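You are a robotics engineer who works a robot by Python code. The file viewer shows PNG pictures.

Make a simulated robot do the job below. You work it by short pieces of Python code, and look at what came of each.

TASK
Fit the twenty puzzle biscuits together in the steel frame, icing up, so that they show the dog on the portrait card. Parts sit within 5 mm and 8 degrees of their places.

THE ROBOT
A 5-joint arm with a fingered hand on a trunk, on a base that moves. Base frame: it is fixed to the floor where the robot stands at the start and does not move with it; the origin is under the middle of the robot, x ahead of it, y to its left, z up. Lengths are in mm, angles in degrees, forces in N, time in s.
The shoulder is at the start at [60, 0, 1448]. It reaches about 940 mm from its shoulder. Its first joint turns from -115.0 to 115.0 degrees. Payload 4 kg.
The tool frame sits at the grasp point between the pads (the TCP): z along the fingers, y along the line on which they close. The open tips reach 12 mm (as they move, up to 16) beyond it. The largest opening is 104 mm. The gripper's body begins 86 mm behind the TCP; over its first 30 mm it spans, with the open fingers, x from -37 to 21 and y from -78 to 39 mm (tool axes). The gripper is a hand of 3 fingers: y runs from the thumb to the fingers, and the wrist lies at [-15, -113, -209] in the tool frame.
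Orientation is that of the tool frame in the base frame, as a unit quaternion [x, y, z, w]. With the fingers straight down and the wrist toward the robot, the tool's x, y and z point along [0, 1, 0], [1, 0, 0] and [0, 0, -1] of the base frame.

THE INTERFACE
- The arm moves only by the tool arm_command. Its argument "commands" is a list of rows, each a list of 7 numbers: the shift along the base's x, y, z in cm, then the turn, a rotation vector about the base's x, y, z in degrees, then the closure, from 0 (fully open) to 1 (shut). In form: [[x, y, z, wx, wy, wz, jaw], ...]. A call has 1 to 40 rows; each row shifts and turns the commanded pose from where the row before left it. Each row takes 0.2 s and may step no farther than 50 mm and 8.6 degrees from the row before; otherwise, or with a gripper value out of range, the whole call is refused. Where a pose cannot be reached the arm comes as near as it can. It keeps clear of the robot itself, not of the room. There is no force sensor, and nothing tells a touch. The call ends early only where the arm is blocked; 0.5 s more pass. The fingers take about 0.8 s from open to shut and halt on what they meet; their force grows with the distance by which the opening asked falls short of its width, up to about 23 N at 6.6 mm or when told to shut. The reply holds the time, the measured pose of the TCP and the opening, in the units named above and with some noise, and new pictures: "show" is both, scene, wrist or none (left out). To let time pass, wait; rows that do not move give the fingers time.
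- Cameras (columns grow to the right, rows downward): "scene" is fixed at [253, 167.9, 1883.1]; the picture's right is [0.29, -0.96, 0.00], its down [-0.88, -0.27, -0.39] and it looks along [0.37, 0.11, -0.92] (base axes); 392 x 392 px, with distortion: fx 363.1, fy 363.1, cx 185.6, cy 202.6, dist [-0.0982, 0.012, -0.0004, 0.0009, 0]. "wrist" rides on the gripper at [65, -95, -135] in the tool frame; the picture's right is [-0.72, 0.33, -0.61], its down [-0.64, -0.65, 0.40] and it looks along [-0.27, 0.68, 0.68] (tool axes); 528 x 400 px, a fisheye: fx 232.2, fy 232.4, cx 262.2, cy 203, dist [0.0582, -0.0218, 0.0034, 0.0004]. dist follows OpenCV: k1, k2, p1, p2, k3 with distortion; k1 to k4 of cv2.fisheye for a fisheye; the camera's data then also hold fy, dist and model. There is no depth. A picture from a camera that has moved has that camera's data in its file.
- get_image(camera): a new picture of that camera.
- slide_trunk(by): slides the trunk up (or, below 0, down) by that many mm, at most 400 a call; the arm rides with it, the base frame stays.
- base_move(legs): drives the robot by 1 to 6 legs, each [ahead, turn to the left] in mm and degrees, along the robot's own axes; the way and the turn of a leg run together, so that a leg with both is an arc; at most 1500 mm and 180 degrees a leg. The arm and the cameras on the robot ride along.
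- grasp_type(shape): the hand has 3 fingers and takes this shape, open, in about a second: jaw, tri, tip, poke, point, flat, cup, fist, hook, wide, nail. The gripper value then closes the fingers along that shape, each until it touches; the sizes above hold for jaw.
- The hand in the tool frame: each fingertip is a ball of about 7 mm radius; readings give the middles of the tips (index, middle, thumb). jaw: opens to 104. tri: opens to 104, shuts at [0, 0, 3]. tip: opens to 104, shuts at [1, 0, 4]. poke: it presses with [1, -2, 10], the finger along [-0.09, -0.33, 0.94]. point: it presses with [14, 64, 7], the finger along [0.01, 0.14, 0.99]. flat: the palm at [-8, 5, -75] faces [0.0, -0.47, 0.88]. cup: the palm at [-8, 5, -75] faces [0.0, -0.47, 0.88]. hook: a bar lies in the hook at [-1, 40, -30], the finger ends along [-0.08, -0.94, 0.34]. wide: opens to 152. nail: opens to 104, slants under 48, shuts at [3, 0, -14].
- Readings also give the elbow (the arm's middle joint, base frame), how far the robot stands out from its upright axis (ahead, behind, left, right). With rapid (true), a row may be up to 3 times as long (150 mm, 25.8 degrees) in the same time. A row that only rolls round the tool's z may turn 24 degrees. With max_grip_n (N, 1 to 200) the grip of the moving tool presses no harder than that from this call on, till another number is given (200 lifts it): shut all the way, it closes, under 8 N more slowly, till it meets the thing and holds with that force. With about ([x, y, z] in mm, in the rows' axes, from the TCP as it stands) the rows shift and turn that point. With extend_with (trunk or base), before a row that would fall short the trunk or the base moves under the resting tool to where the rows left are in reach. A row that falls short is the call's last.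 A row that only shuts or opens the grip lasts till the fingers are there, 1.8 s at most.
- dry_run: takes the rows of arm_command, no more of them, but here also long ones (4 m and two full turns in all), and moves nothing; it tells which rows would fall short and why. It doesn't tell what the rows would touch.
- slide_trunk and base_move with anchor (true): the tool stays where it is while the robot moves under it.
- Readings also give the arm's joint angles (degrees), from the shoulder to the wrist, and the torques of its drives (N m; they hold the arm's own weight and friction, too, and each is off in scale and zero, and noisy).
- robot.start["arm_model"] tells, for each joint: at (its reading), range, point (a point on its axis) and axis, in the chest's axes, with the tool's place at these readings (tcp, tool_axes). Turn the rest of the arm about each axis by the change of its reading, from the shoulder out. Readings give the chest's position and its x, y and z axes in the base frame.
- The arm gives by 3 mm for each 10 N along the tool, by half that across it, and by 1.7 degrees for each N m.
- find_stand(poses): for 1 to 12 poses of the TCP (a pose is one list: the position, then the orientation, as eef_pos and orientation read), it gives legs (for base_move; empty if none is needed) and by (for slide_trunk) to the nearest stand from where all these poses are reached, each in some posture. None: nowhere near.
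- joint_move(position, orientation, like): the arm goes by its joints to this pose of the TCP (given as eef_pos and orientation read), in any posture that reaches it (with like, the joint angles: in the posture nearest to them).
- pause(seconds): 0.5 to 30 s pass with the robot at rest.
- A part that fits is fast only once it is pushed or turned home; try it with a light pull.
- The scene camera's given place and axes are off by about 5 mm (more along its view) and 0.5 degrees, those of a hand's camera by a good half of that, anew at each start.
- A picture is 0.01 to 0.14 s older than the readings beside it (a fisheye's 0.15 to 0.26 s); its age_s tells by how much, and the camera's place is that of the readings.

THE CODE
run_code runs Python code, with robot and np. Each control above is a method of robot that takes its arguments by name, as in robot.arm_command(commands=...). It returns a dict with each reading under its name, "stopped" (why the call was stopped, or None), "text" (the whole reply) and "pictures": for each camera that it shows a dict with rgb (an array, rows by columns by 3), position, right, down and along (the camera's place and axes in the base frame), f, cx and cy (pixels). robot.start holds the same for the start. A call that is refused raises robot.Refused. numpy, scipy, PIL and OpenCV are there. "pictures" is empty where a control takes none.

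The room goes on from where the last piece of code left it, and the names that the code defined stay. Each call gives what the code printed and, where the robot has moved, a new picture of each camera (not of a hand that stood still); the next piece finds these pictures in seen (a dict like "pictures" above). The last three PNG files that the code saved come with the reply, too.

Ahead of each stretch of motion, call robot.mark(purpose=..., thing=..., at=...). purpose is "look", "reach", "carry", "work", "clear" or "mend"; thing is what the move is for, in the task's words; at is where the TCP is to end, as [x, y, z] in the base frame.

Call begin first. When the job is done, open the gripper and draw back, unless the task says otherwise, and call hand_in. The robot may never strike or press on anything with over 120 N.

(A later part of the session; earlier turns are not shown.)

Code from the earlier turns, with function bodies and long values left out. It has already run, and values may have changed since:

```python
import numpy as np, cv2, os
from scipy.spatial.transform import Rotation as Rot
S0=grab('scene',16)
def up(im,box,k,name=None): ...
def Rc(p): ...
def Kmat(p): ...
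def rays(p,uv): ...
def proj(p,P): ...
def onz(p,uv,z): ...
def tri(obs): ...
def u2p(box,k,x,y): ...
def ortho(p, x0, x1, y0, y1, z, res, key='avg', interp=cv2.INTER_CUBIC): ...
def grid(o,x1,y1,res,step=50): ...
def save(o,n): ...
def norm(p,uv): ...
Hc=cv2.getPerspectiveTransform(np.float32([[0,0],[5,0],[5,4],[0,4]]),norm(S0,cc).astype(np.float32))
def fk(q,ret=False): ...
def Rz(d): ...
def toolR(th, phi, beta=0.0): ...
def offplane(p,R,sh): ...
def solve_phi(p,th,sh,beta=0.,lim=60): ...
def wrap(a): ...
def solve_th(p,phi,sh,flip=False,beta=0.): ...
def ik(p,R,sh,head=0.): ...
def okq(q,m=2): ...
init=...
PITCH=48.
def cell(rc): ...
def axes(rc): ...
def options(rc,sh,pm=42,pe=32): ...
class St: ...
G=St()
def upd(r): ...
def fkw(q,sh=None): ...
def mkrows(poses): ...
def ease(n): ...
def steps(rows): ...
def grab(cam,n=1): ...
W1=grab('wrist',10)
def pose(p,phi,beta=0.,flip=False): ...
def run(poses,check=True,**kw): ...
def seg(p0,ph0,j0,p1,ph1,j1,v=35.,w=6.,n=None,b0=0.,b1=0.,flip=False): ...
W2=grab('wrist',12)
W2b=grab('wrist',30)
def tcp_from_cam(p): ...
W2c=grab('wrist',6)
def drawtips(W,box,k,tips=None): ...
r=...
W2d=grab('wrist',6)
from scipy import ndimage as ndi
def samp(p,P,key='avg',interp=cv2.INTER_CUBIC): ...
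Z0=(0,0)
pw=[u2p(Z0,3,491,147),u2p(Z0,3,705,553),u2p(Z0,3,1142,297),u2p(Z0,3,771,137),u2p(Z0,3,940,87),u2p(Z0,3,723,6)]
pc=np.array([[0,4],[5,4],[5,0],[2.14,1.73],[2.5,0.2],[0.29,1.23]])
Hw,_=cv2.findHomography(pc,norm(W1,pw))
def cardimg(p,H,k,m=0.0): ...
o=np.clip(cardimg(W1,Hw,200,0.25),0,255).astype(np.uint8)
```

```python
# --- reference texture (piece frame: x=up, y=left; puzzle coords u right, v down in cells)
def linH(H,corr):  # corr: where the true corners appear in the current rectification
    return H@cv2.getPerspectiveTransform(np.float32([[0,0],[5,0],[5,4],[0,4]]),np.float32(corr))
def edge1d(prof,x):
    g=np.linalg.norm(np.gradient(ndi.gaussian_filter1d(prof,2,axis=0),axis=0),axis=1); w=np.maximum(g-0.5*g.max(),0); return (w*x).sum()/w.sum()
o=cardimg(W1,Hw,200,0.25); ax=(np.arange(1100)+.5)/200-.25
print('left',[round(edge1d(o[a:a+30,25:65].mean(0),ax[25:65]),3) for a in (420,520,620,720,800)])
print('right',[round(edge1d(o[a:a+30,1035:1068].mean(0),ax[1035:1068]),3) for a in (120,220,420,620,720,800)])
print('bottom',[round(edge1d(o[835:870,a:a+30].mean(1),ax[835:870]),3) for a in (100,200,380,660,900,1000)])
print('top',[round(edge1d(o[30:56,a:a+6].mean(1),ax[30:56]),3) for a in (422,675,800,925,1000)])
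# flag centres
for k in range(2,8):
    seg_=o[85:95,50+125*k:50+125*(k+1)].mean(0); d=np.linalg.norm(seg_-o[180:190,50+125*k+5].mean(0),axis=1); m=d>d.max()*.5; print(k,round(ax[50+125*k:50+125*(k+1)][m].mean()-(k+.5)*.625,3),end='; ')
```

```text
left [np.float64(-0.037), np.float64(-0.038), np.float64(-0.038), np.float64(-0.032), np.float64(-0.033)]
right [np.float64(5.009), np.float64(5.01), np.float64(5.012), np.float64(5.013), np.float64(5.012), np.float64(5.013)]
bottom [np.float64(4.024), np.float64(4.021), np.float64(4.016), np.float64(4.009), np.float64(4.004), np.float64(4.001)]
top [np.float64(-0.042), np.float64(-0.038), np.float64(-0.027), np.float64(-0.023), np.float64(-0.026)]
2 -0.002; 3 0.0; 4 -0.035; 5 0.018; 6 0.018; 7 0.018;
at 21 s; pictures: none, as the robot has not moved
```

```python
Hw2=linH(Hw,[[-0.04,-0.05],[5.009,-0.02],[5.013,4.0],[-0.033,4.025]])
K=144  # px per cell
tw=cardimg(W1,Hw2,K,0.25); ts=cardimg(S0,Hc,K,0.25)
valid=ndi.binary_erosion(tw.sum(2)>25,iterations=14,border_value=1)
gw=cv2.GaussianBlur(tw,(0,0),3); 
warp=np.eye(3,dtype=np.float32)
gg=lambda a:(a[...,2]-a[...,0]*0.6+a[...,1]*0.3).astype(np.float32)
mk=np.zeros(tw.shape[:2],np.uint8); mk[20:-20,20:-20]=1; mk&=valid.astype(np.uint8)
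cc_,warp=cv2.findTransformECC(gg(ts),gg(gw),warp,cv2.MOTION_HOMOGRAPHY,(3,200,1e-7),mk,3); print(cc_,warp)
ts2=cv2.warpPerspective(ts,warp,tw.shape[1::-1],flags=cv2.INTER_CUBIC,borderMode=cv2.BORDER_REPLICATE)
m=valid.astype(np.float32); gain=np.stack([cv2.GaussianBlur(tw[...,c]*m,(0,0),40)/(cv2.GaussianBlur(ts2[...,c]*m,(0,0),40)+1e-6) for c in range(3)],-1)
gain[cv2.GaussianBlur(m,(0,0),40)<1e-3]=1
al=cv2.GaussianBlur(ndi.binary_erosion(valid,iterations=8,border_value=1).astype(np.float32),(0,0),4)[...,None]
TEX=tw*al+ts2*gain*(1-al)
# flatten the light using the sky
sky=(TEX[...,2]>TEX[...,0]+12)&(abs(TEX[...,1]-TEX[...,2])<16)&(TEX[...,0]>105); sky=ndi.binary_erosion(sky,iterations=6)
yy,xx=np.mgrid[:TEX.shape[0],:TEX.shape[1]]/800.
Bm=np.stack([np.ones_like(xx),xx,yy,xx*yy,xx**2,yy**2],-1); co=np.linalg.lstsq(Bm[sky],TEX[sky][:,1],rcond=None)[0]
TEX=(TEX*(232/(Bm@co))[...,None]).astype(np.float32)
save(np.clip(TEX,0,255).astype(np.uint8),'a.png')
def texat(rc,xy,T=None):
    T=TEX if T is None else T
    u=(rc[1]+.5-xy[...,1]/PITCH+.25)*K-.5; v=(rc[0]+.5-xy[...,0]/PITCH+.25)*K-.5
    return cv2.remap(T,u.astype(np.float32).reshape(1,-1) if u.ndim==1 else u.astype(np.float32),v.astype(np.float32).reshape(1,-1) if u.ndim==1 else v.astype(np.float32),cv2.INTER_LINEAR).reshape(*u.shape,3)
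# --- outline
PROF={'tab':np.array([(4.7,0),(4.7,3.2),(6.6,6.0),(7.15,8.8),(6.3,11.4),(3.6,13.0),(0,13.3)]),
      'sock':np.array([(6.3,0),(6.4,1.5),(8.2,4.2),(8.8,7.2),(7.8,10.6),(4.4,12.9),(0,13.3)])}
HB=23.15
OFF={}   # offset of each joint along its edge: ('h',r,c) between (r,c),(r,c+1), in +x ; ('v',r,c) between (r,c),(r+1,c), in +y
def sides(rc):
    r_,c_=rc; ev=(r_+c_)%2==0; out=[]
    for n,key,inner in (((1,0),('v',r_-1,c_),r_>0),((0,1),('h',r_,c_-1),c_>0),((-1,0),('v',r_,c_),r_<3),((0,-1),('h',r_,c_),c_<4)):
        kind='flat' if not inner else ('tab' if (key[0]=='h')==ev else 'sock')
        out.append((np.array(n,float),key,kind))
    return out
def outline(rc,off=None,hb=None):
    off=OFF if off is None else off; hb=HB if hb is None else hb; P=[];lab=[]
    for i,(n,key,kind) in enumerate(sides(rc)):
        t=np.array([-n[1],n[0]]); P.append(n*hb-t*hb); lab.append(i)
        if kind=='flat': continue
        o_=off.get(key,0.)*(t[0] if key[0]=='h' else t[1]); pr=PROF[kind]; sg=1 if kind=='tab' else -1
        for s_,d in [(-a,b) for a,b in pr]+[(a,b) for a,b in pr[-2::-1]]:
            P.append(n*(hb+sg*d)+t*(o_+s_)); lab.append(i)
    return np.array(P)
def sdf(poly,X):
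    a=poly;b=np.roll(poly,-1,0); sh=X.shape[:-1]; X=X.reshape(-1,1,2); e=b-a; w=X-a
    t=np.clip((w*e).sum(-1)/(e*e).sum(-1),0,1); d=np.linalg.norm(w-t[...,None]*e,axis=-1).min(1)
    cr=((a[:,1]>X[...,1])!=(b[:,1]>X[...,1]))&(X[...,0]<a[:,0]+(X[...,1]-a[:,1])*e[:,0]/np.where(e[:,1]==0,1e-12,e[:,1]))
    return np.where(cr.sum(1)%2==1,-d,d).reshape(sh)
def handmask(p):
    if 'hm' in p: return p['hm']
    im=cv2.GaussianBlur(p['avg'],(0,0),0.7)
    if p['model']!='fisheye': p['hm']=np.zeros(im.shape[:2],np.float32); return p['hm']
    mx=im.max(2); m=(mx<135)&((im[...,0]-im[...,2])<0.2*mx+4)&((im[...,2]-im[...,0])<22)&((im[...,1]-im[...,2])<20)
    m[:150]=False; m[:,:195]=False
    cv2.ellipse(mm:=np.zeros(m.shape,np.uint8),(318,250),(50,30),-40,0,360,1,-1); m|=mm>0; m[190:330,370:]=True
    m=ndi.binary_opening(m,iterations=2); lab,_=ndi.label(m); m=ndi.binary_fill_holes(lab==lab[250,318])
    m|=ndi.binary_opening(mx<12,iterations=3); m=ndi.binary_dilation(m,iterations=2); m[:2]=m[-2:]=True; m[:,:2]=m[:,-2:]=True
    p['hm']=m.astype(np.float32); return p['hm']
def P3(ps,xy):
    # ps: x,y,yaw,z,(tilt about base x, base y)
    R=Rz(ps[2]) if len(ps)<6 else Rot.from_rotvec(np.radians([ps[4],ps[5],0])).as_matrix()@Rz(ps[2])
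    return xy@R[:,:2].T+np.array([ps[0],ps[1],ps[3]])
def free(p,P):
    handmask(p); uv=proj(p,P); H_,W_=p['hm'].shape
    ins=(uv[...,0]>2)&(uv[...,0]<W_-3)&(uv[...,1]>2)&(uv[...,1]<H_-3)&((P-p['position'])@p['along']>0)
    return ins&(samp(p,P,'hm',cv2.INTER_LINEAR)<0.3)
gx,gy=np.meshgrid(np.arange(-37,37.1,.8),np.arange(-37,37.1,.8),indexing='ij'); GRID=np.stack([gx,gy],-1).reshape(-1,2)
def texfit(p,rc,ps,marg=2.0,blur=0.,it=12,free_idx=(0,1,2)):
    ps=np.array(ps,float); xy=GRID[sdf(outline(rc),GRID)<-marg]
    T=texat(rc,xy,cv2.GaussianBlur(TEX,(0,0),blur*3) if blur else None); T=np.minimum(T,255)
    q=dict(p); 
    if blur and p['model']=='fisheye': q['avg']=cv2.GaussianBlur(p['avg'],(0,0),blur*.8)
    for _ in range(it):
        ok=free(p,P3(ps,xy)); 
        if ok.sum()<200: return ps,1e9,ok.mean()
        x=xy[ok]; Bm=np.c_[T[ok],np.ones(ok.sum())*100,x*3]
        I=samp(q,P3(ps,x)); lam=np.diag([3e4,3e4,3e4,3e4,1e3,1e3]); A0=np.r_[np.eye(3),np.zeros((3,3))]
        res=I-Bm@np.linalg.solve(Bm.T@Bm+lam,Bm.T@I+lam@A0); w=1/np.sqrt(1+(res**2).sum(1)/30**2)
        Bw=Bm*w[:,None]; Pm=np.linalg.solve(Bw.T@Bw+lam,Bw.T); Iw=I*w[:,None]; res=Iw-Bw@(Pm@Iw+np.linalg.solve(Bw.T@Bw+lam,lam@A0))
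        J=[]
        for i in free_idx:
            d=np.zeros(len(ps)); d[i]=.25; g=(samp(q,P3(ps+d,x))-samp(q,P3(ps-d,x)))*2*w[:,None]; J.append((g-Bw@(Pm@g)).ravel())
        J=np.array(J).T; st=-np.linalg.solve(J.T@J+1e3*np.eye(len(free_idx)),J.T@res.ravel()); ps[list(free_idx)]+=np.clip(st*1.3,-2,2)
        if abs(st).max()<.01: break
    return ps,float(np.sqrt((res**2).mean())),ok.mean()
def tile(p,rc,ps,res=0.25,half=42,draw=True):
    a=np.arange(half,-half,-res)-res/2; X,Y=np.meshgrid(a,a,indexing='ij')
    o=np.clip(samp(p,P3(ps,np.stack([X,Y],-1))),0,255).astype(np.uint8).copy()
    if draw:
        pl=outline(rc); pts=np.stack([(half-pl[:,1])/res-.5,(half-pl[:,0])/res-.5],1)
        cv2.polylines(o,[np.round(pts*16).astype(np.int32)],True,(255,0,255),1,cv2.LINE_AA,4)
    cv2.putText(o,'%d,%d'%rc,(4,16),0,.55,(255,0,0),2); return o
def mosaic(ts,n):
    ts=list(ts); ts+=[np.zeros_like(ts[0])]*(-len(ts)%n); return np.vstack([np.hstack(ts[i:i+n]) for i in range(0,len(ts),n)])
PS={}
for rc,(x,y,yaw) in init.items():
    X=onz(S0,proj(S0,[[x,y,758.]]),770)[0]; best=None
    for dx in(-2,2):
      for da in(-6,6):
        f=texfit(S0,rc,[X[0]+dx,X[1],yaw+da,770],3.5,1.5,15)
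        if best is None or f[1]<best[1]: best=f
    PS[rc]=best[0]; print(rc,best[0].round(1),round(best[1],1))
save(mosaic([tile(S0,rc,PS[rc],.3) for rc in sorted(PS)],5),'b.png')
```

```text
0.9889233879675549 [[ 9.7385335e-01 -1.6549543e-02  5.7305050e+00]
 [-6.9984715e-03  9.6744019e-01  7.2028208e+00]
 [-2.4299201e-05 -2.7501272e-05  1.0000000e+00]]
(0, 1) [931.8 192.   91.2 770. ] 7.5
(1, 1) [924.2  99.4 -85.8 770. ] 7.5
(3, 1) [914.8  20.5 -12.2 770. ] 6.6
(2, 3) [ 907.8  -66.3 -100.6  770. ] 6.8
(0, 3) [ 899.2 -153.4  -12.4  770. ] 7.0
(1, 2) [ 843.5  204.  -163.1  770. ] 7.9
(1, 4) [8.371e+02 1.158e+02 7.000e-01 7.700e+02] 8.0
(2, 1) [828.5  29.7 -88.2 770. ] 8.5
(3, 0) [820.6 -57.5  79.2 770. ] 7.8
(3, 2) [ 817.7 -148.6  104.8  770. ] 7.5
(3, 3) [744.9 215.6 128.8 770. ] 8.0
(3, 4) [750.3 124.8   1.2 770. ] 6.3
(0, 2) [741.1  37.4  82.9 770. ] 9.1
(2, 0) [733.3 -50.3  93.3 770. ] 8.6
(2, 4) [ 725.  -135.7   -9.5  770. ] 8.3
(2, 2) [672.2 220.  181.2 770. ] 9.6
(0, 0) [ 676.2  113.7 -124.7  770. ] 6.3
(1, 0) [646.9  29.8 179.8 770. ] 9.7
(0, 4) [662.4 -40.3 125.7 770. ] 5.7
(1, 3) [ 637.5 -126.9   84.2  770. ] 7.3
at 21 s; pictures: a.png, b.png
```

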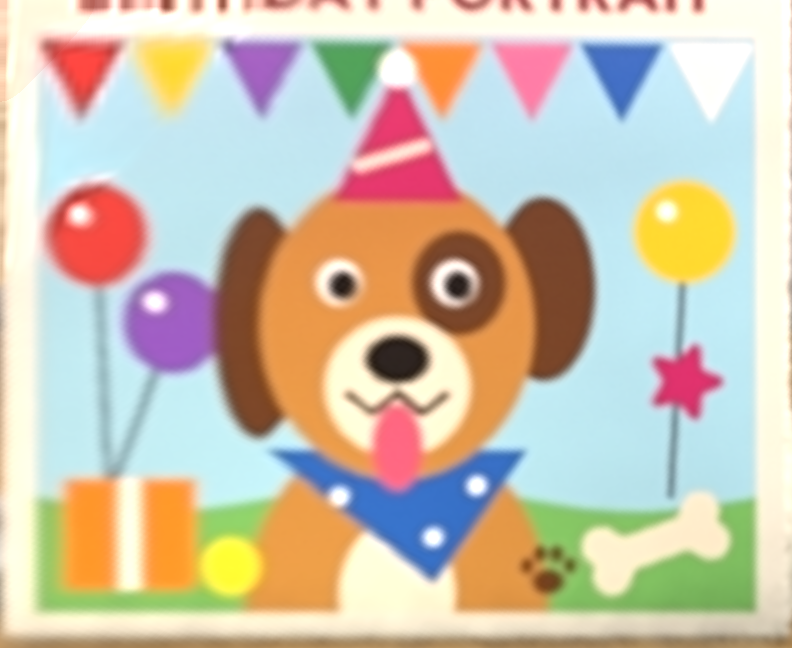

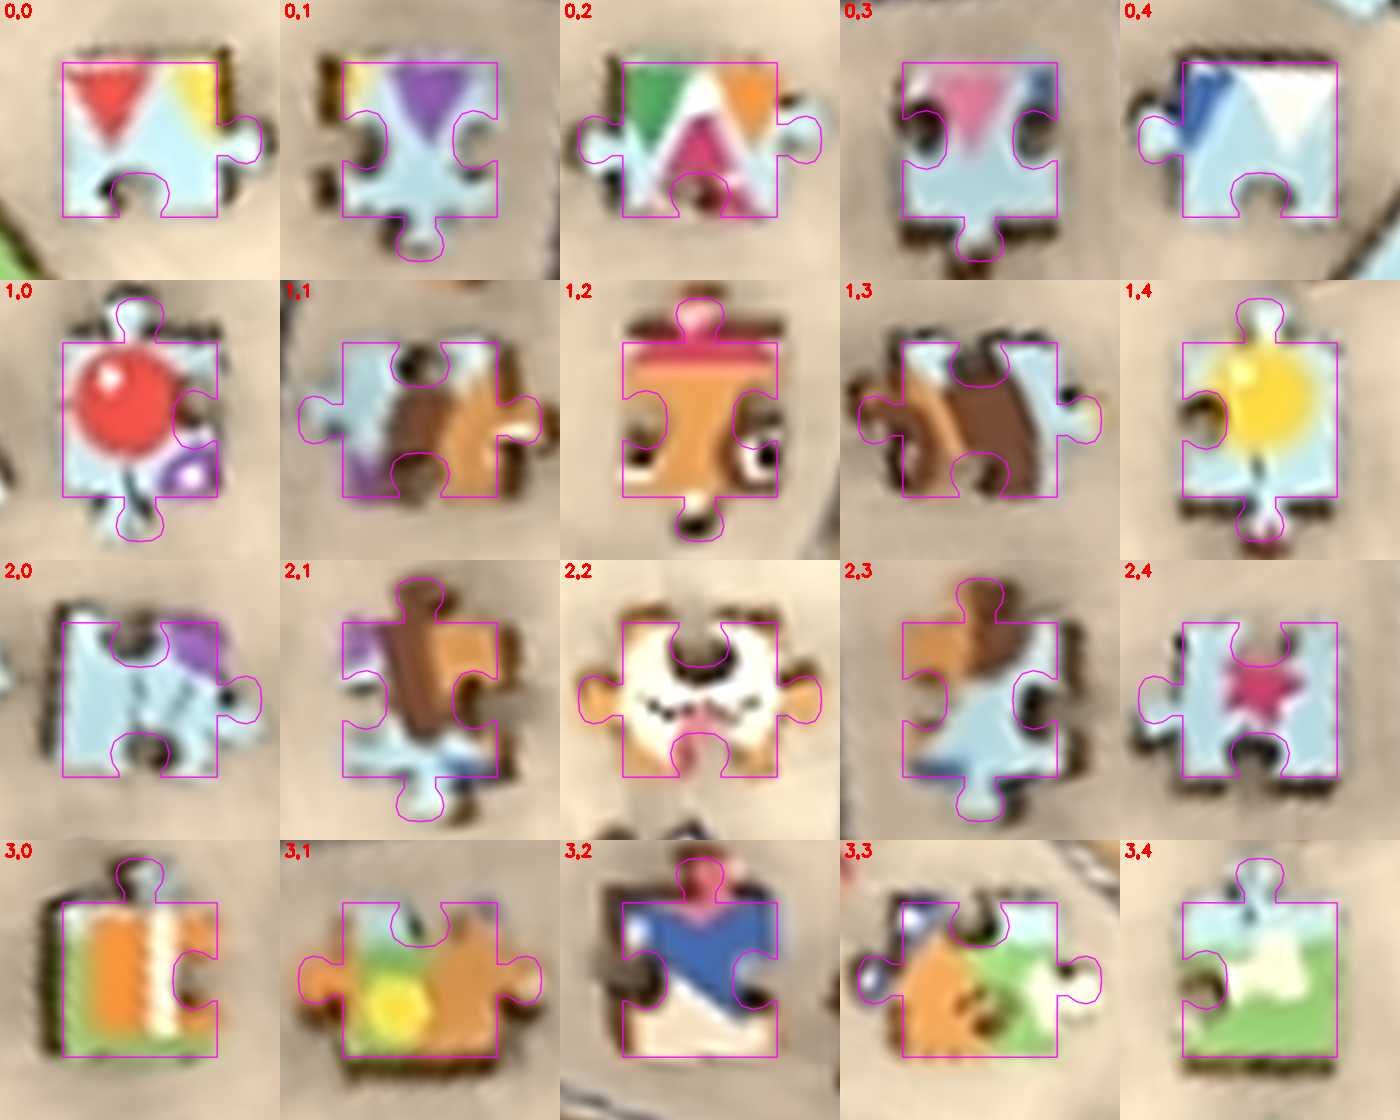

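```python
def outpts(rc,step=0.8,off=None,hb=None):
    pl=outline(rc,off,hb); pl0=outline(rc,{},23.15); P=[];N=[]
    for a,b,a0,b0 in zip(pl,np.roll(pl,-1,0),pl0,np.roll(pl0,-1,0)):
        L=np.linalg.norm(b0-a0); n=max(1,int(round(L/step))); t=(np.arange(n)+.5)/n
        if L>8: t=t[(t*L>1.5)&((1-t)*L>1.5)]
        e=(b-a)/np.linalg.norm(b-a); P.append(a+(b-a)*t[:,None]); N.append(np.tile([e[1],-e[0]],(len(t),1)))
    return np.vstack(P),np.vstack(N)
DS=np.arange(-3.,3.01,.2)
def edges(p,rc,ps,sig=1.3,off=None,hb=None):
    xy,n=outpts(rc,off=off,hb=hb); X=P3(ps,xy[:,None]+n[:,None]*DS[None,:,None])
    ok=free(p,X).all(1); I=samp(p,X); g=np.gradient(ndi.gaussian_filter1d(I,1.5,axis=1),axis=1)/.2
    tin=np.minimum(texat(rc,xy-1.2*n),255); 
    m=np.linalg.norm(g,axis=2); k=np.argmax(m*np.exp(-DS**2/2/sig**2),1)
    for _ in range(6):
        r_=np.arange(len(k)); k=np.clip(k,1,len(DS)-2); k=k+(m[r_,k+1]>m[r_,k])*1-((m[r_,k-1]>m[r_,k])&(m[r_,k+1]<=m[r_,k]))*1
    ok&=(k>1)&(k<len(DS)-2); k=np.clip(k,1,len(DS)-2); a,b,c=m[r_,k-1],m[r_,k],m[r_,k+1]
    d=DS[k]+.2*np.clip((a-c)/(2*(a-2*b+c)-1e-9),-1,1)
    tg=np.linalg.norm(np.minimum(texat(rc,xy+1.2*n),255)-tin,axis=1)
    w=ok*np.clip((b-10)/45,0,1)/(1+(tg/35)**2)
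    return xy,n,d,w
def edgefit(p,rc,ps,fitoff=False,fithb=False,it=6,free_idx=(0,1,2)):
    ps=np.array(ps,float); off=dict(OFF); hb=HB; keys=[k for _,k,kd in sides(rc) if kd!='flat'] if fitoff else []
    for i in range(it):
        xy,n,d,w=edges(p,rc,ps,2.0 if i<2 else 1.2,off,hb); w=w/(1+(d/(1.2 if i<3 else .6))**2)
        J=[n[:,0],n[:,1],np.radians(xy[:,0]*n[:,1]-xy[:,1]*n[:,0])]
        for k in keys:
            o2=dict(off); o2[k]=o2.get(k,0)+1; dd=outpts(rc,off=o2,hb=hb)[0]-xy; J.append((dd*n).sum(1))
        if fithb: J.append(np.ones(len(d)))
        J=np.array(J).T; Hs=J.T@(J*w[:,None]); st=np.linalg.solve(Hs+.02*np.eye(J.shape[1]),J.T@(w*d))
        ps[:2]+=Rz(ps[2])[:2,:2]@st[:2]; ps[2]+=st[2]
        for j,k in enumerate(keys): off[k]=off.get(k,0)+st[3+j]
        if fithb: hb+=st[-1]
    return ps,{k:(round(off[k],2),round(Hs[3+j,3+j],1)) for j,k in enumerate(keys)},hb,float(np.sqrt((w*d*d).sum()/w.sum())),w.sum()
def search(p,rc,ps,rng=8,st=4,blur=1.5):
    best=None
    for dx in np.arange(-rng,rng+.1,st):
        for dy in np.arange(-rng,rng+.1,st):
            f=texfit(p,rc,np.array(ps)+np.r_[dx,dy,np.zeros(len(ps)-2)],3.,blur,1)
            if best is None or f[1]<best[1]: best=f
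    f=texfit(p,rc,best[0],3.,blur,12); return texfit(p,rc,f[0],2.,0,12)
PW2={}; ts=[]
for rc in [(2,2),(3,3),(3,4),(0,0),(1,2),(1,4),(0,1),(1,1),(1,0),(2,0),(0,2),(0,4)]:
    f=search(W2b,rc,PS[rc]+[-6,8,0,0],4,4); e=edgefit(W2b,rc,f[0],True,True); PW2[rc]=e[0]
    print(rc,f[0][:3].round(1),round(f[1],1),round(f[2],2),'edge',(e[0]-f[0])[:3].round(2),{k:tuple(map(float,v)) for k,v in e[1].items()},round(e[2],2),round(e[3],2),round(e[4]))
    sv=dict(OFF); OFF.update({k:v[0] for k,v in e[1].items()}); ts.append(tile(W2b,rc,e[0],.22)); OFF.clear(); OFF.update(sv)
save(mosaic(ts,4),'a.png')
```

```text
(2, 2) [665.6 227.4 181.4] 7.9 1.0 edge [-0.02  0.2  -2.3 ] {('v', 1, 2): (2.84, 9.0), ('h', 2, 1): (-2.72, 10.2), ('v', 2, 2): (-4.8, 7.4), ('h', 2, 2): (1.12, 16.5)} 22.63 0.44 115
(3, 3) [737.6 222.7 128.9] 6.0 1.0 edge [ 0.    0.48 -0.78] {('v', 2, 3): (2.74, 15.2), ('h', 3, 2): (-3.03, 8.0), ('h', 3, 3): (-4.38, 7.7)} 22.5 0.37 125
(3, 4) [7.423e+02 1.329e+02 4.000e-01] 4.7 1.0 edge [-0.06  0.05 -1.13] {('v', 2, 4): (2.32, 12.0), ('h', 3, 3): (-4.99, 12.2)} 22.7 0.33 102
(0, 0) [ 668.3  121.6 -125.1] 7.9 1.0 edge [-1.03  0.11  2.6 ] {('v', 0, 0): (5.18, 23.7), ('h', 0, 0): (-4.63, 17.6)} 22.68 0.28 157
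(1, 2) [ 835.8  211.2 -163.8] 6.0 1.0 edge [-1.13  0.28  0.06] {('v', 0, 2): (2.31, 14.4), ('h', 1, 1): (-2.66, 4.7), ('v', 1, 2): (2.31, 7.9), ('h', 1, 2): (1.5, 9.1)} 23.07 0.39 93
(1, 4) [8.282e+02 1.239e+02 1.000e-01] 5.8 1.0 edge [-0.13 -0.1   0.45] {('v', 0, 4): (-2.91, 11.6), ('h', 1, 3): (0.2, 18.3), ('v', 1, 4): (-2.37, 13.3)} 22.96 0.35 133
(0, 1) [923.3 199.7  91.5] 6.9 1.0 edge [-0.25  1.13 -2.06] {('h', 0, 0): (-5.37, 16.6), ('v', 0, 1): (-2.27, 6.3), ('h', 0, 1): (-5.1, 12.2)} 23.65 0.43 90
(1, 1) [913.9 106.9 -86.1] 7.2 1.0 edge [0.23 0.48 2.59] {('v', 0, 1): (-2.13, 7.7), ('h', 1, 0): (5.08, 8.8), ('v', 1, 1): (2.74, 3.8), ('h', 1, 1): (-2.36, 7.9)} 23.09 0.49 66
(1, 0) [638.8  38.6 178. ] 7.6 0.65 edge [-0.97  0.44 -0.44] {('v', 0, 0): (0.0, 0.0), ('v', 1, 0): (-1.85, 3.3), ('h', 1, 0): (4.82, 6.0)} 23.15 0.34 74
(2, 0) [723.8 -40.6  88.6] 7.8 1.0 edge [ 0.36  1.9  -0.96] {('v', 1, 0): (4.49, 15.6), ('v', 2, 0): (0.03, 2.2), ('h', 2, 0): (-4.27, 4.9)} 23.22 0.43 101
(0, 2) [732.5  46.   83. ] 8.1 0.52 edge [ 0.23  0.36 -0.87] {('h', 0, 1): (-4.03, 17.1), ('v', 0, 2): (3.1, 3.8), ('h', 0, 2): (0.0, 0.0)} 22.34 0.4 59
(0, 4) [653.8 -31.4 124.1] 3.8 0.87 edge [ 0.32 -0.12 -0.41] {('h', 0, 3): (0.0, 0.0), ('v', 0, 4): (-2.86, 14.3)} 23.3 0.35 71
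at 21 s; pictures: a.png
```

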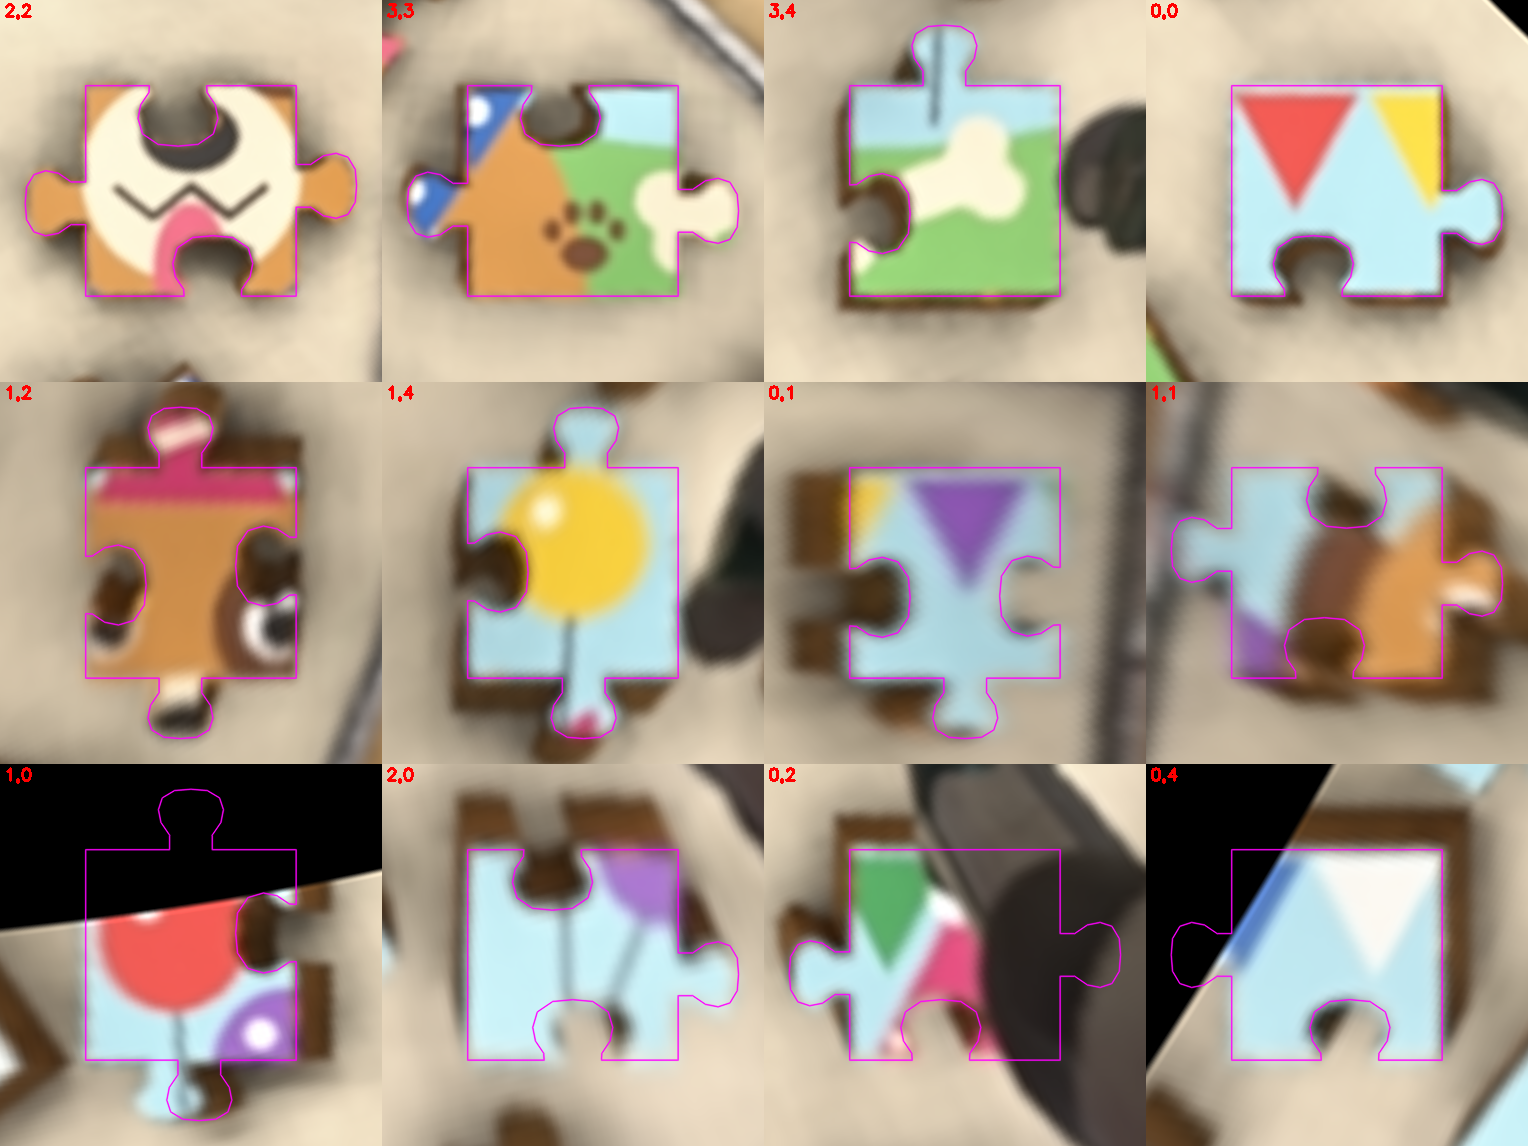

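```python
OFF.update({('v',1,2):2.4,('h',2,1):-2.4,('v',2,2):-4.8,('h',2,2):0,('v',2,3):2.4,('h',3,2):-2.4,('h',3,3):-4.8,('v',2,4):2.4,('v',0,0):4.8,('h',0,0):-4.8,
 ('v',0,2):2.4,('h',1,1):-2.4,('h',1,2):2.4,('v',0,4):-2.4,('h',1,3):0,('v',1,4):-2.4,('v',0,1):-2.4,('h',0,1):-4.8,('h',1,0):4.8,('v',1,1):2.4,('v',1,0):4.8,('v',2,0):0,('h',2,0):-4.8,
 ('h',0,2):4.8,('h',0,3):2.4,('v',0,3):2.4,('v',1,3):0,('h',2,3):-2.4,('v',2,1):-2.4,('h',3,0):0,('h',3,1):0})
TOFF={}  # per piece: small shift of the reference picture against the outline
def texxy(rc,xy):
    t=TOFF.get(rc); return xy if t is None else xy@Rz(t[2])[:2,:2].T+t[:2]
def fit(p,rc,ps,idx=(0,1,2),it=10,we=1.,wt=1.,prior=None,extra=None):
    ps=np.array(ps,float); idx=list(idx); xy=GRID[sdf(outline(rc),GRID)<-2.0]; T=np.minimum(texat(rc,texxy(rc,xy)),255); ps0=ps.copy()
    lam=np.diag([3e4,3e4,3e4,3e4,1e3,1e3]); A0=np.r_[np.eye(3),np.zeros((3,3))]; n_=len(idx); info={}
    for k in range(it):
        Hs=np.eye(n_)*.02; g=np.zeros(n_); D=[np.eye(len(ps))[i]*.25 for i in idx]
        ok=free(p,P3(ps,xy))
        if extra is not None: ok&=extra(P3(ps,xy))
        info['vis']=round(float(ok.mean()),2)
        if ok.sum()<150: return ps,None,info
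        if wt:
            x=xy[ok]; Bm=np.c_[T[ok],np.ones(ok.sum())*100,x*3]; I=samp(p,P3(ps,x))
            res=I-Bm@np.linalg.solve(Bm.T@Bm+lam,Bm.T@I+lam@A0); w=1/np.sqrt(1+(res**2).sum(1)/30**2)
            Bw=Bm*w[:,None]; Ni=np.linalg.inv(Bw.T@Bw+lam); Pm=Ni@Bw.T; Iw=I*w[:,None]; res=Iw-Bw@(Pm@Iw+Ni@lam@A0)
            J=[]
            for d in D:
                gq=(samp(p,P3(ps+d,x))-samp(p,P3(ps-d,x)))*2*w[:,None]; J.append((gq-Bw@(Pm@gq)).ravel())
            J=np.array(J).T/70*wt; Hs+=J.T@J; g+=J.T@res.ravel()/70*wt; info['tex']=round(float(np.sqrt((res**2).mean())),1)
        if we:
            e,n,d,w=edges(p,rc,ps,1.8 if k<2 else 1.2); w=w/(1+(d/(1.2 if k<3 else .6))**2)
            if extra is not None: w=w*extra(P3(ps,e))
            u0=proj(p,P3(ps,e)); tn=proj(p,P3(ps,e+n[:,::-1]*[-.5,.5]))-u0; ni=tn[:,::-1]*[1,-1]; sc=((proj(p,P3(ps,e+n))-u0)*ni).sum(1); ni=ni/sc[:,None]
            J=np.array([((proj(p,P3(ps+dd,e))-u0)*ni).sum(1)*4 for dd in D]).T; ww=w*we**2/.6**2
            Hs+=J.T@(J*ww[:,None]); g-=J.T@(ww*d); info['edge']=round(float(np.sqrt((w*d*d).sum()/(w.sum()+1e-9))),2); info['ne']=int(w.sum())
        if prior is not None:
            pr=1/np.array(prior,float)**2; Hs+=np.diag(pr); g+=pr*(ps-ps0)[idx]
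        st=-np.linalg.solve(Hs,g); ps[idx]+=np.clip(st,-2,2)
        if k>3 and abs(st).max()<.015: break
    info['sd']=np.sqrt(np.diag(np.linalg.inv(Hs))).round(2).tolist()
    return ps,Hs,info
for rc in PW2:
    a=fit(W2b,rc,PW2[rc],we=0); b=fit(W2b,rc,PW2[rc],wt=0); c=fit(W2b,rc,PW2[rc],(0,1,2,3))
    print(rc,b[0][:3].round(1),'tex-edge',(a[0]-b[0])[:3].round(2),a[2].get('sd'),b[2].get('sd'),'z',c[0][3].round(1),c[2])
```

```text
(2, 2) [665.6 227.6 179.8] tex-edge [ 0.08 -0.47 -0.09] [0.04, 0.06, 0.26] [0.08, 0.08, 0.19] z 768.3 {'vis': 1.0, 'tex': 7.2, 'edge': 0.42, 'ne': 118, 'sd': [0.04, 0.06, 0.15, 0.45]}
(3, 3) [738.2 222.5 129.5] tex-edge [-0.63  0.32 -0.62] [0.07, 0.08, 0.23] [0.09, 0.08, 0.2] z 766.7 {'vis': 1.0, 'tex': 5.0, 'edge': 0.39, 'ne': 115, 'sd': [0.17, 0.07, 0.16, 0.47]}
(3, 4) [ 7.421e+02  1.326e+02 -2.000e-01] tex-edge [0.35 0.37 0.13] [0.1, 0.12, 0.3] [0.1, 0.08, 0.23] z 766.7 {'vis': 1.0, 'tex': 3.4, 'edge': 0.32, 'ne': 100, 'sd': [0.27, 0.22, 0.18, 0.64]}
(0, 0) [ 667.3  121.3 -122.8] tex-edge [0.28 0.43 0.53] [0.1, 0.1, 0.35] [0.08, 0.07, 0.19] z 766.6 {'vis': 1.0, 'tex': 6.5, 'edge': 0.28, 'ne': 154, 'sd': [0.06, 0.19, 0.15, 0.47]}
(1, 2) [ 834.9  211.6 -164. ] tex-edge [ 0.88 -0.16 -0.33] [0.09, 0.1, 0.31] [0.09, 0.09, 0.2] z 767.3 {'vis': 1.0, 'tex': 5.4, 'edge': 0.49, 'ne': 80, 'sd': [0.41, 0.06, 0.17, 0.49]}
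(1, 4) [8.282e+02 1.236e+02 2.000e-01] tex-edge [0.01 0.43 0.05] [0.12, 0.1, 0.31] [0.08, 0.07, 0.17] z 767.0 {'vis': 1.0, 'tex': 4.7, 'edge': 0.35, 'ne': 133, 'sd': [0.38, 0.2, 0.15, 0.5]}
(0, 1) [922.6 200.3  89.6] tex-edge [ 0.29 -0.23  0.26] [0.16, 0.16, 0.51] [0.1, 0.09, 0.25] z 767.0 {'vis': 1.0, 'tex': 4.3, 'edge': 0.41, 'ne': 92, 'sd': [0.86, 0.1, 0.21, 0.73]}
(1, 1) [914.3 107.3 -83.8] tex-edge [-0.13  0.45  0.2 ] [0.12, 0.18, 0.42] [0.11, 0.1, 0.23] z 766.0 {'vis': 1.0, 'tex': 5.7, 'edge': 0.49, 'ne': 65, 'sd': [0.74, 0.31, 0.2, 0.63]}
(1, 0) [637.7  39.1 177.8] tex-edge [ 1.15 -0.27  0.57] [0.09, 0.11, 0.34] [0.09, 0.12, 0.27] z 766.9 {'vis': 0.67, 'tex': 6.8, 'edge': 0.43, 'ne': 73, 'sd': [0.07, 0.64, 0.24, 0.79]}
(2, 0) [724.1 -38.8  86.7] tex-edge [-0.05 -0.59  1.69] [0.13, 0.24, 0.61] [0.08, 0.09, 0.24] z 767.6 {'vis': 1.0, 'tex': 5.6, 'edge': 0.39, 'ne': 107, 'sd': [0.19, 0.67, 0.21, 0.59]}
(0, 2) [733.4  47.2  82.5] tex-edge [-0.85 -1.02 -1.55] [0.11, 0.16, 0.49] [0.11, 0.21, 0.41] z 756.2 {'vis': 0.53, 'tex': 7.3, 'edge': 0.37, 'ne': 63, 'sd': [0.27, 0.81, 0.28, 1.03]}
(0, 4) [654.3 -31.4 124. ] tex-edge [-0.6  -0.09 -0.44] [0.19, 0.29, 0.66] [0.1, 0.11, 0.35] z 770.5 {'vis': 0.87, 'tex': 3.6, 'edge': 0.36, 'ne': 71, 'sd': [0.09, 0.78, 0.31, 0.73]}
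at 21 s; pictures: none, as the robot has not moved
```

```python
np.set_printoptions(suppress=True,linewidth=170)
for rc in PS: PS[rc]=texfit(S0,rc,PS[rc],3.5,1.5,15)[0]
PW2={rc:fit(W2b,rc,np.r_[onz(W2b,proj(W2b,[[v[0],v[1],770.]]),767)[0][:2],v[2],767])[0] for rc,v in PW2.items() if rc!=(0,2)}
PW1={}; ts=[]
for rc in [(3,3),(1,2),(0,1),(1,4),(1,1),(3,4)]:
    f=search(W1,rc,PW2[rc],8,4); c=fit(W1,rc,f[0]); PW1[rc]=c[0]; print(rc,(c[0]-PW2[rc]).round(1),c[2]); ts.append(tile(W1,rc,c[0],.3))
save(mosaic(ts,3),'a.png')
A_=np.array([PS[rc][:2] for rc in PW2]); B_=np.array([PW2[rc][:2] for rc in PW2])
M,_=cv2.estimateAffinePartial2D(A_,B_,method=cv2.LMEDS); print(M,np.hypot(M[0,0],M[1,0])); print((B_-(A_@M[:,:2].T+M[:,2])).round(1).T)
print(np.linalg.lstsq(np.c_[A_-A_.mean(0),np.ones(len(A_))],B_-A_,rcond=None)[0])
```

```text
(3, 3) [-1.6 -4.9 -0.1  0. ] {'vis': 1.0, 'tex': 6.1, 'edge': 0.49, 'ne': 63, 'sd': [0.09, 0.08, 0.23]}
(1, 2) [-1.7 -4.4  0.4  0. ] {'vis': 1.0, 'tex': 7.4, 'edge': 0.65, 'ne': 32, 'sd': [0.11, 0.11, 0.27]}
(0, 1) [-1.9 -3.5 -0.   0. ] {'vis': 0.85, 'tex': 7.3, 'edge': 0.55, 'ne': 35, 'sd': [0.13, 0.16, 0.48]}
(1, 4) [-1.5 -4.9  0.8  0. ] {'vis': 1.0, 'tex': 8.7, 'edge': 0.53, 'ne': 66, 'sd': [0.09, 0.1, 0.25]}
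(1, 1) [-2.  -3.8  2.1  0. ] {'vis': 0.87, 'tex': 8.1, 'edge': 0.55, 'ne': 18, 'sd': [0.14, 0.21, 0.44]}
(3, 4) [-1.3 -4.8  0.2  0. ] {'vis': 0.46, 'tex': 6.5, 'edge': 0.53, 'ne': 38, 'sd': [0.14, 0.16, 0.47]}
[[  1.00590357   0.00504776 -12.10407253]
 [ -0.00504776   1.00590357  10.05738539]] 1.0059162338613385
[[ 0.6  0.7  0.1 -0.5  0.3 -0.1  0.5 -0.5 -0.7 -0.5  0.1]
 [-0.3 -0.4 -0.1 -0.8  0.3  0.1  0.7  0.1 -0.3  1.5 -0.8]]
[[ 0.00536629 -0.00103925]
 [ 0.00885772  0.00343242]
 [-7.02074858  6.85102326]]
at 21 s; pictures: a.png
```

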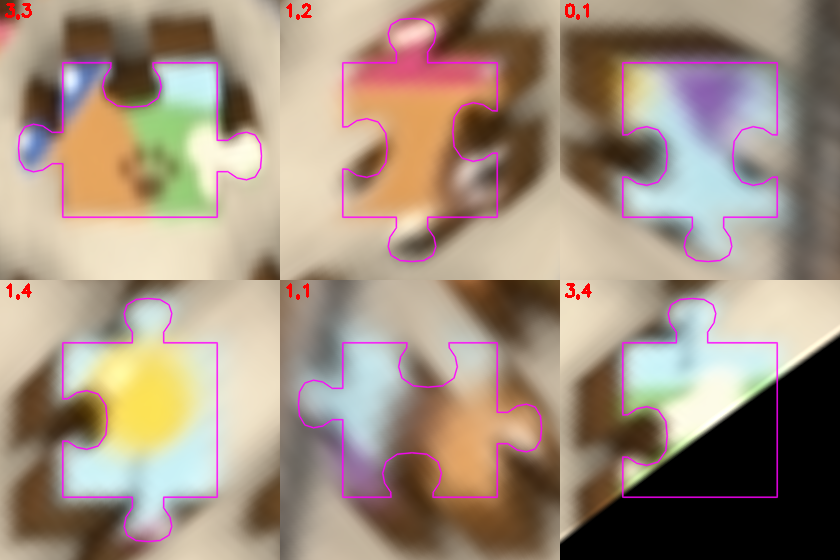

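```python
VIEWS={'W1':W1,'W2':W2d}
def grasp(ps,I,T):
    # I,T: ball centres of index and thumb in the piece frame -> middle point (base), yaw of closing line, gap
    I=np.array(I,float);T=np.array(T,float); m=Rz(ps[2])[:2,:2]@((I+T)/2)+ps[:2]; d=I-T
    return m,wrap(ps[2]+np.degrees(np.arctan2(d[1],d[0]))),np.linalg.norm(d)-14
def jawof(gap): return float(np.clip(1-gap/104.3,0,1))
TIP=np.array([0.1,0,3.8])
def tpose(m,phi,beta=0.,flip=False):
    # pose whose fingertip midpoint is at m
    m=np.asarray(m,float); p=m.copy()
    for _ in range(3): R=pose(p,phi,beta,flip)[1]; p=m-R@TIP
    return p,R
def phi_for(m,th,beta=0.):
    m=np.asarray(m,float); p=m.copy()
    for _ in range(3):
        ph=solve_phi(p,th,G.sh,beta)
        if ph is None: return None
        p=m-toolR(th,ph,beta)@TIP
    return ph
def tseg(m0,ph0,m1,ph1,j,v=35.,w=6.,n=None,b0=0.,b1=0.,flip=False):
    m0=np.asarray(m0,float);m1=np.asarray(m1,float)
    if n is None:
        a=Rot.from_matrix(tpose(m1,ph1,b1,flip)[1]@tpose(m0,ph0,b0,flip)[1].T).magnitude()
        n=int(max(1,np.ceil(max(np.linalg.norm(m1-m0)/v,np.degrees(a)/w))))
    return [(*tpose(m0+(m1-m0)*t,ph0+(ph1-ph0)*t,b0+(b1-b0)*t,flip),j) for t in ease(n)]
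def here():
    m=G.p+G.R@TIP; y=G.R[:,1]; th=np.degrees(np.arctan2(y[1],y[0])); beta=np.degrees(np.arcsin(-y[1*2]))
    ph=np.degrees(Rot.from_matrix(toolR(th,0,beta).T@G.R).as_rotvec()[1]); return m,th,ph,beta
rc=(3,4); GI,GT=(30.15,-14),(-30.15,-3)
m,th,gap=grasp(PW2[rc],GI,GT); m=np.r_[m,795.]; ph=phi_for(m,th); print(m,th,gap,ph,here())
robot.mark(purpose='reach',thing='corner biscuit with the bone',at=[float(m[0]),float(m[1]),770])
h=here(); r=run(tseg(h[0],h[2],m,ph,jawof(64),v=15)+[(*tpose(m,ph),jawof(64))])
W3=grab('wrist',12); VIEWS['W3']=W3
save(drawtips(W3,(130,150,350,350),6),'a.png')
```

```text
[743.55612116 123.25768697 795.        ] -10.379265732528268 47.29510584051552 0.5400216474685589 (array([745.0153055 , 130.09882177, 846.2       ]), np.float64(-8.804009390650293), np.float64(0.0), np.float64(-0.0))
t 22.6 n 5 stopped None pos [743.3 124.  799.9] err [-0.2  0.9  1.1] [-0.1 -0.  -0. ] gap 63.8 tips [0.8, 39.4, 3.7] [0.2, -39.3, 2.6] chest [184.5, 178.0, 1109.3]
at 23 s; pictures: scene, wrist, a.png
```

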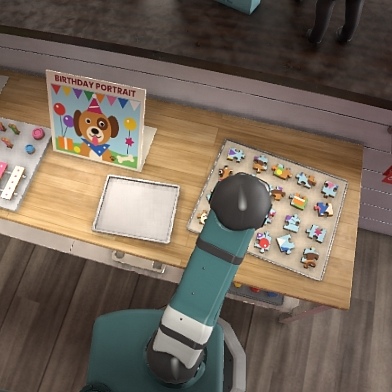

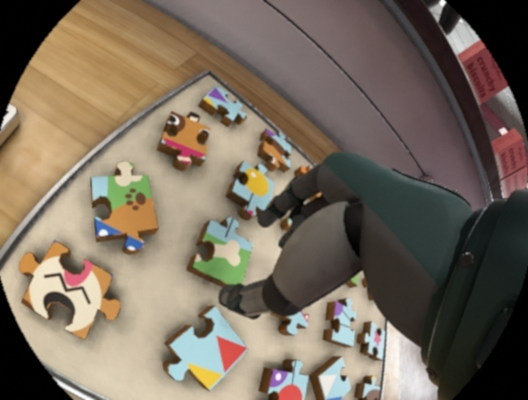

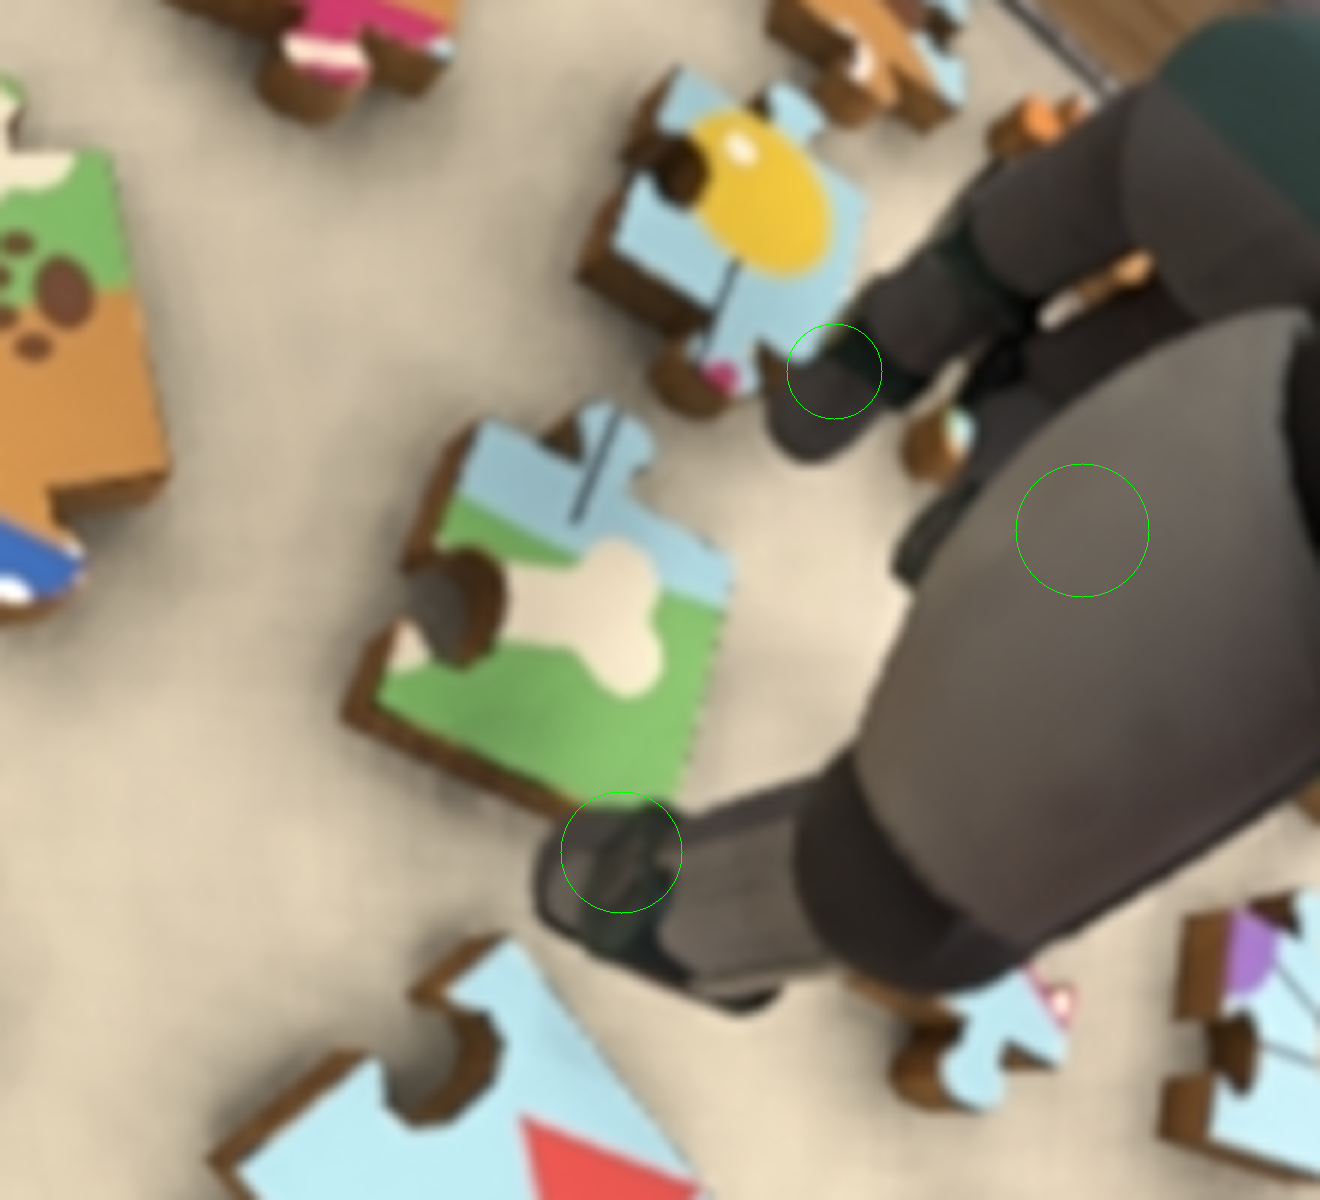

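```python
PW3={}
for rc in PW2:
    f=texfit(W3,rc,PW2[rc],3,1.5,10)
    c=fit(W3,rc,f[0]); 
    if c[1] is None: continue
    c2=fit(W3,rc,c[0],(0,1,2,3)); PW3[rc]=c[0]; print(rc,(c[0]-PW2[rc])[:3].round(2),'z',c2[0][3].round(1),c[2])
print(G.mR.T@(W3['position']-G.mp),G.R.T@(W3['position']-G.p),W2d['cmd'][1].T@(W2d['position']-W2d['cmd'][0]),W1['cmd'][1].T@(W1['position']-W1['cmd'][0]))
def overlay(p,items,box,k,th=12.):
    o=up(p['avg'],box,k).copy()
    for rc,ps in items:
        pl=outline(rc); P=P3(ps,pl); nrm=np.cross(P3(ps,np.array([1.,0]))-P3(ps,np.zeros(2)),P3(ps,np.array([0,1.]))-P3(ps,np.zeros(2)))
        for Pq,col in ((P-nrm*th,(0,255,255)),(P,(255,0,255))):
            if th==0 and col[0]==0: continue
            uv=(proj(p,Pq)+.5-box[:2])*k-.5; cv2.polylines(o,[np.round(uv*16).astype(np.int32)],True,col,1,cv2.LINE_AA,4)
    return o
save(overlay(W3,PW3.items(),(140,70,310,300),6),'a.png')
# thickness from the lower edge of side walls that face the camera
def thick(p,rc,ps):
    xy,n=outpts(rc); v=Rz(-ps[2])@(p['position']-[ps[0],ps[1],ps[3]]); f=(n@v[:2])/v[2]; sel=(f>.55)&(np.abs(xy).max(1)<HB+.1)&(np.abs(xy).max(1)>HB-.1)&(np.abs(xy).min(1)>15)&(np.abs(xy).min(1)<20.5)
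    if sel.sum()<3: return None
    dz=np.arange(4,20,.2); P=P3(ps,xy[sel])[:,None]-dz[None,:,None]*np.array([0,0,1.]); I=samp(p,P).mean(0)[:,2]; g=np.gradient(I); k=g.argmax(); w=np.maximum(g-.6*g.max(),0); return round(float((w*dz).sum()/w.sum()),1)
print([(rc,thick(W3,rc,ps)) for rc,ps in PW3.items()]); print([(rc,thick(W2b,rc,ps)) for rc,ps in PW2.items()])
```

```text
(2, 2) [-1.04 -0.54  0.06] z 765.9 {'vis': 1.0, 'tex': 8.2, 'edge': 0.39, 'ne': 142, 'sd': [0.04, 0.04, 0.13]}
(3, 3) [-1.76 -0.47  0.14] z 764.8 {'vis': 1.0, 'tex': 5.3, 'edge': 0.49, 'ne': 96, 'sd': [0.06, 0.06, 0.15]}
(3, 4) [-1.79  0.26  0.37] z 764.1 {'vis': 0.99, 'tex': 5.2, 'edge': 0.39, 'ne': 87, 'sd': [0.07, 0.07, 0.19]}
(0, 0) [-0.93  0.32 -0.01] z 764.9 {'vis': 1.0, 'tex': 7.3, 'edge': 0.32, 'ne': 145, 'sd': [0.05, 0.06, 0.15]}
(1, 2) [-2.88 -0.31  0.16] z 765.1 {'vis': 1.0, 'tex': 5.7, 'edge': 0.47, 'ne': 98, 'sd': [0.06, 0.06, 0.14]}
(1, 4) [-2.59  0.72  0.33] z 765.0 {'vis': 0.97, 'tex': 5.5, 'edge': 0.41, 'ne': 115, 'sd': [0.07, 0.06, 0.17]}
(0, 1) [-3.76  0.21  0.52] z 766.0 {'vis': 1.0, 'tex': 4.9, 'edge': 0.4, 'ne': 102, 'sd': [0.08, 0.07, 0.2]}
(1, 1) [-3.8   1.17  0.34] z 765.8 {'vis': 1.0, 'tex': 6.1, 'edge': 0.49, 'ne': 78, 'sd': [0.08, 0.08, 0.18]}
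(1, 0) [-0.6   1.23  0.12] z 766.0 {'vis': 0.54, 'tex': 7.7, 'edge': 0.38, 'ne': 79, 'sd': [0.07, 0.09, 0.24]}
(2, 0) [-1.1   2.01  1.  ] z 766.1 {'vis': 1.0, 'tex': 5.8, 'edge': 0.41, 'ne': 107, 'sd': [0.07, 0.08, 0.22]}
(0, 4) [-0.46  1.92  0.29] z 768.0 {'vis': 0.83, 'tex': 3.6, 'edge': 0.36, 'ne': 69, 'sd': [0.09, 0.11, 0.32]}
[  63.20684545  -95.08498084 -132.42318946] [  64.35072292  -95.5621296  -133.30052541] [  66.3288996   -96.38763965 -135.1       ] [ 62.40042663 -93.79440087 203.5669913 ]
[((2, 2), None), ((3, 3), None), ((3, 4), None), ((0, 0), None), ((1, 2), 12.8), ((1, 4), 12.4), ((0, 1), 12.6), ((1, 1), 12.7), ((1, 0), 12.7), ((2, 0), 13.0), ((0, 4), 14.1)]
[((2, 2), None), ((3, 3), None), ((3, 4), None), ((0, 0), None), ((1, 2), 13.6), ((1, 4), 12.4), ((0, 1), 12.7), ((1, 1), 13.0), ((1, 0), 13.3), ((2, 0), 12.9), ((0, 4), 14.5)]
at 23 s; pictures: a.png
```

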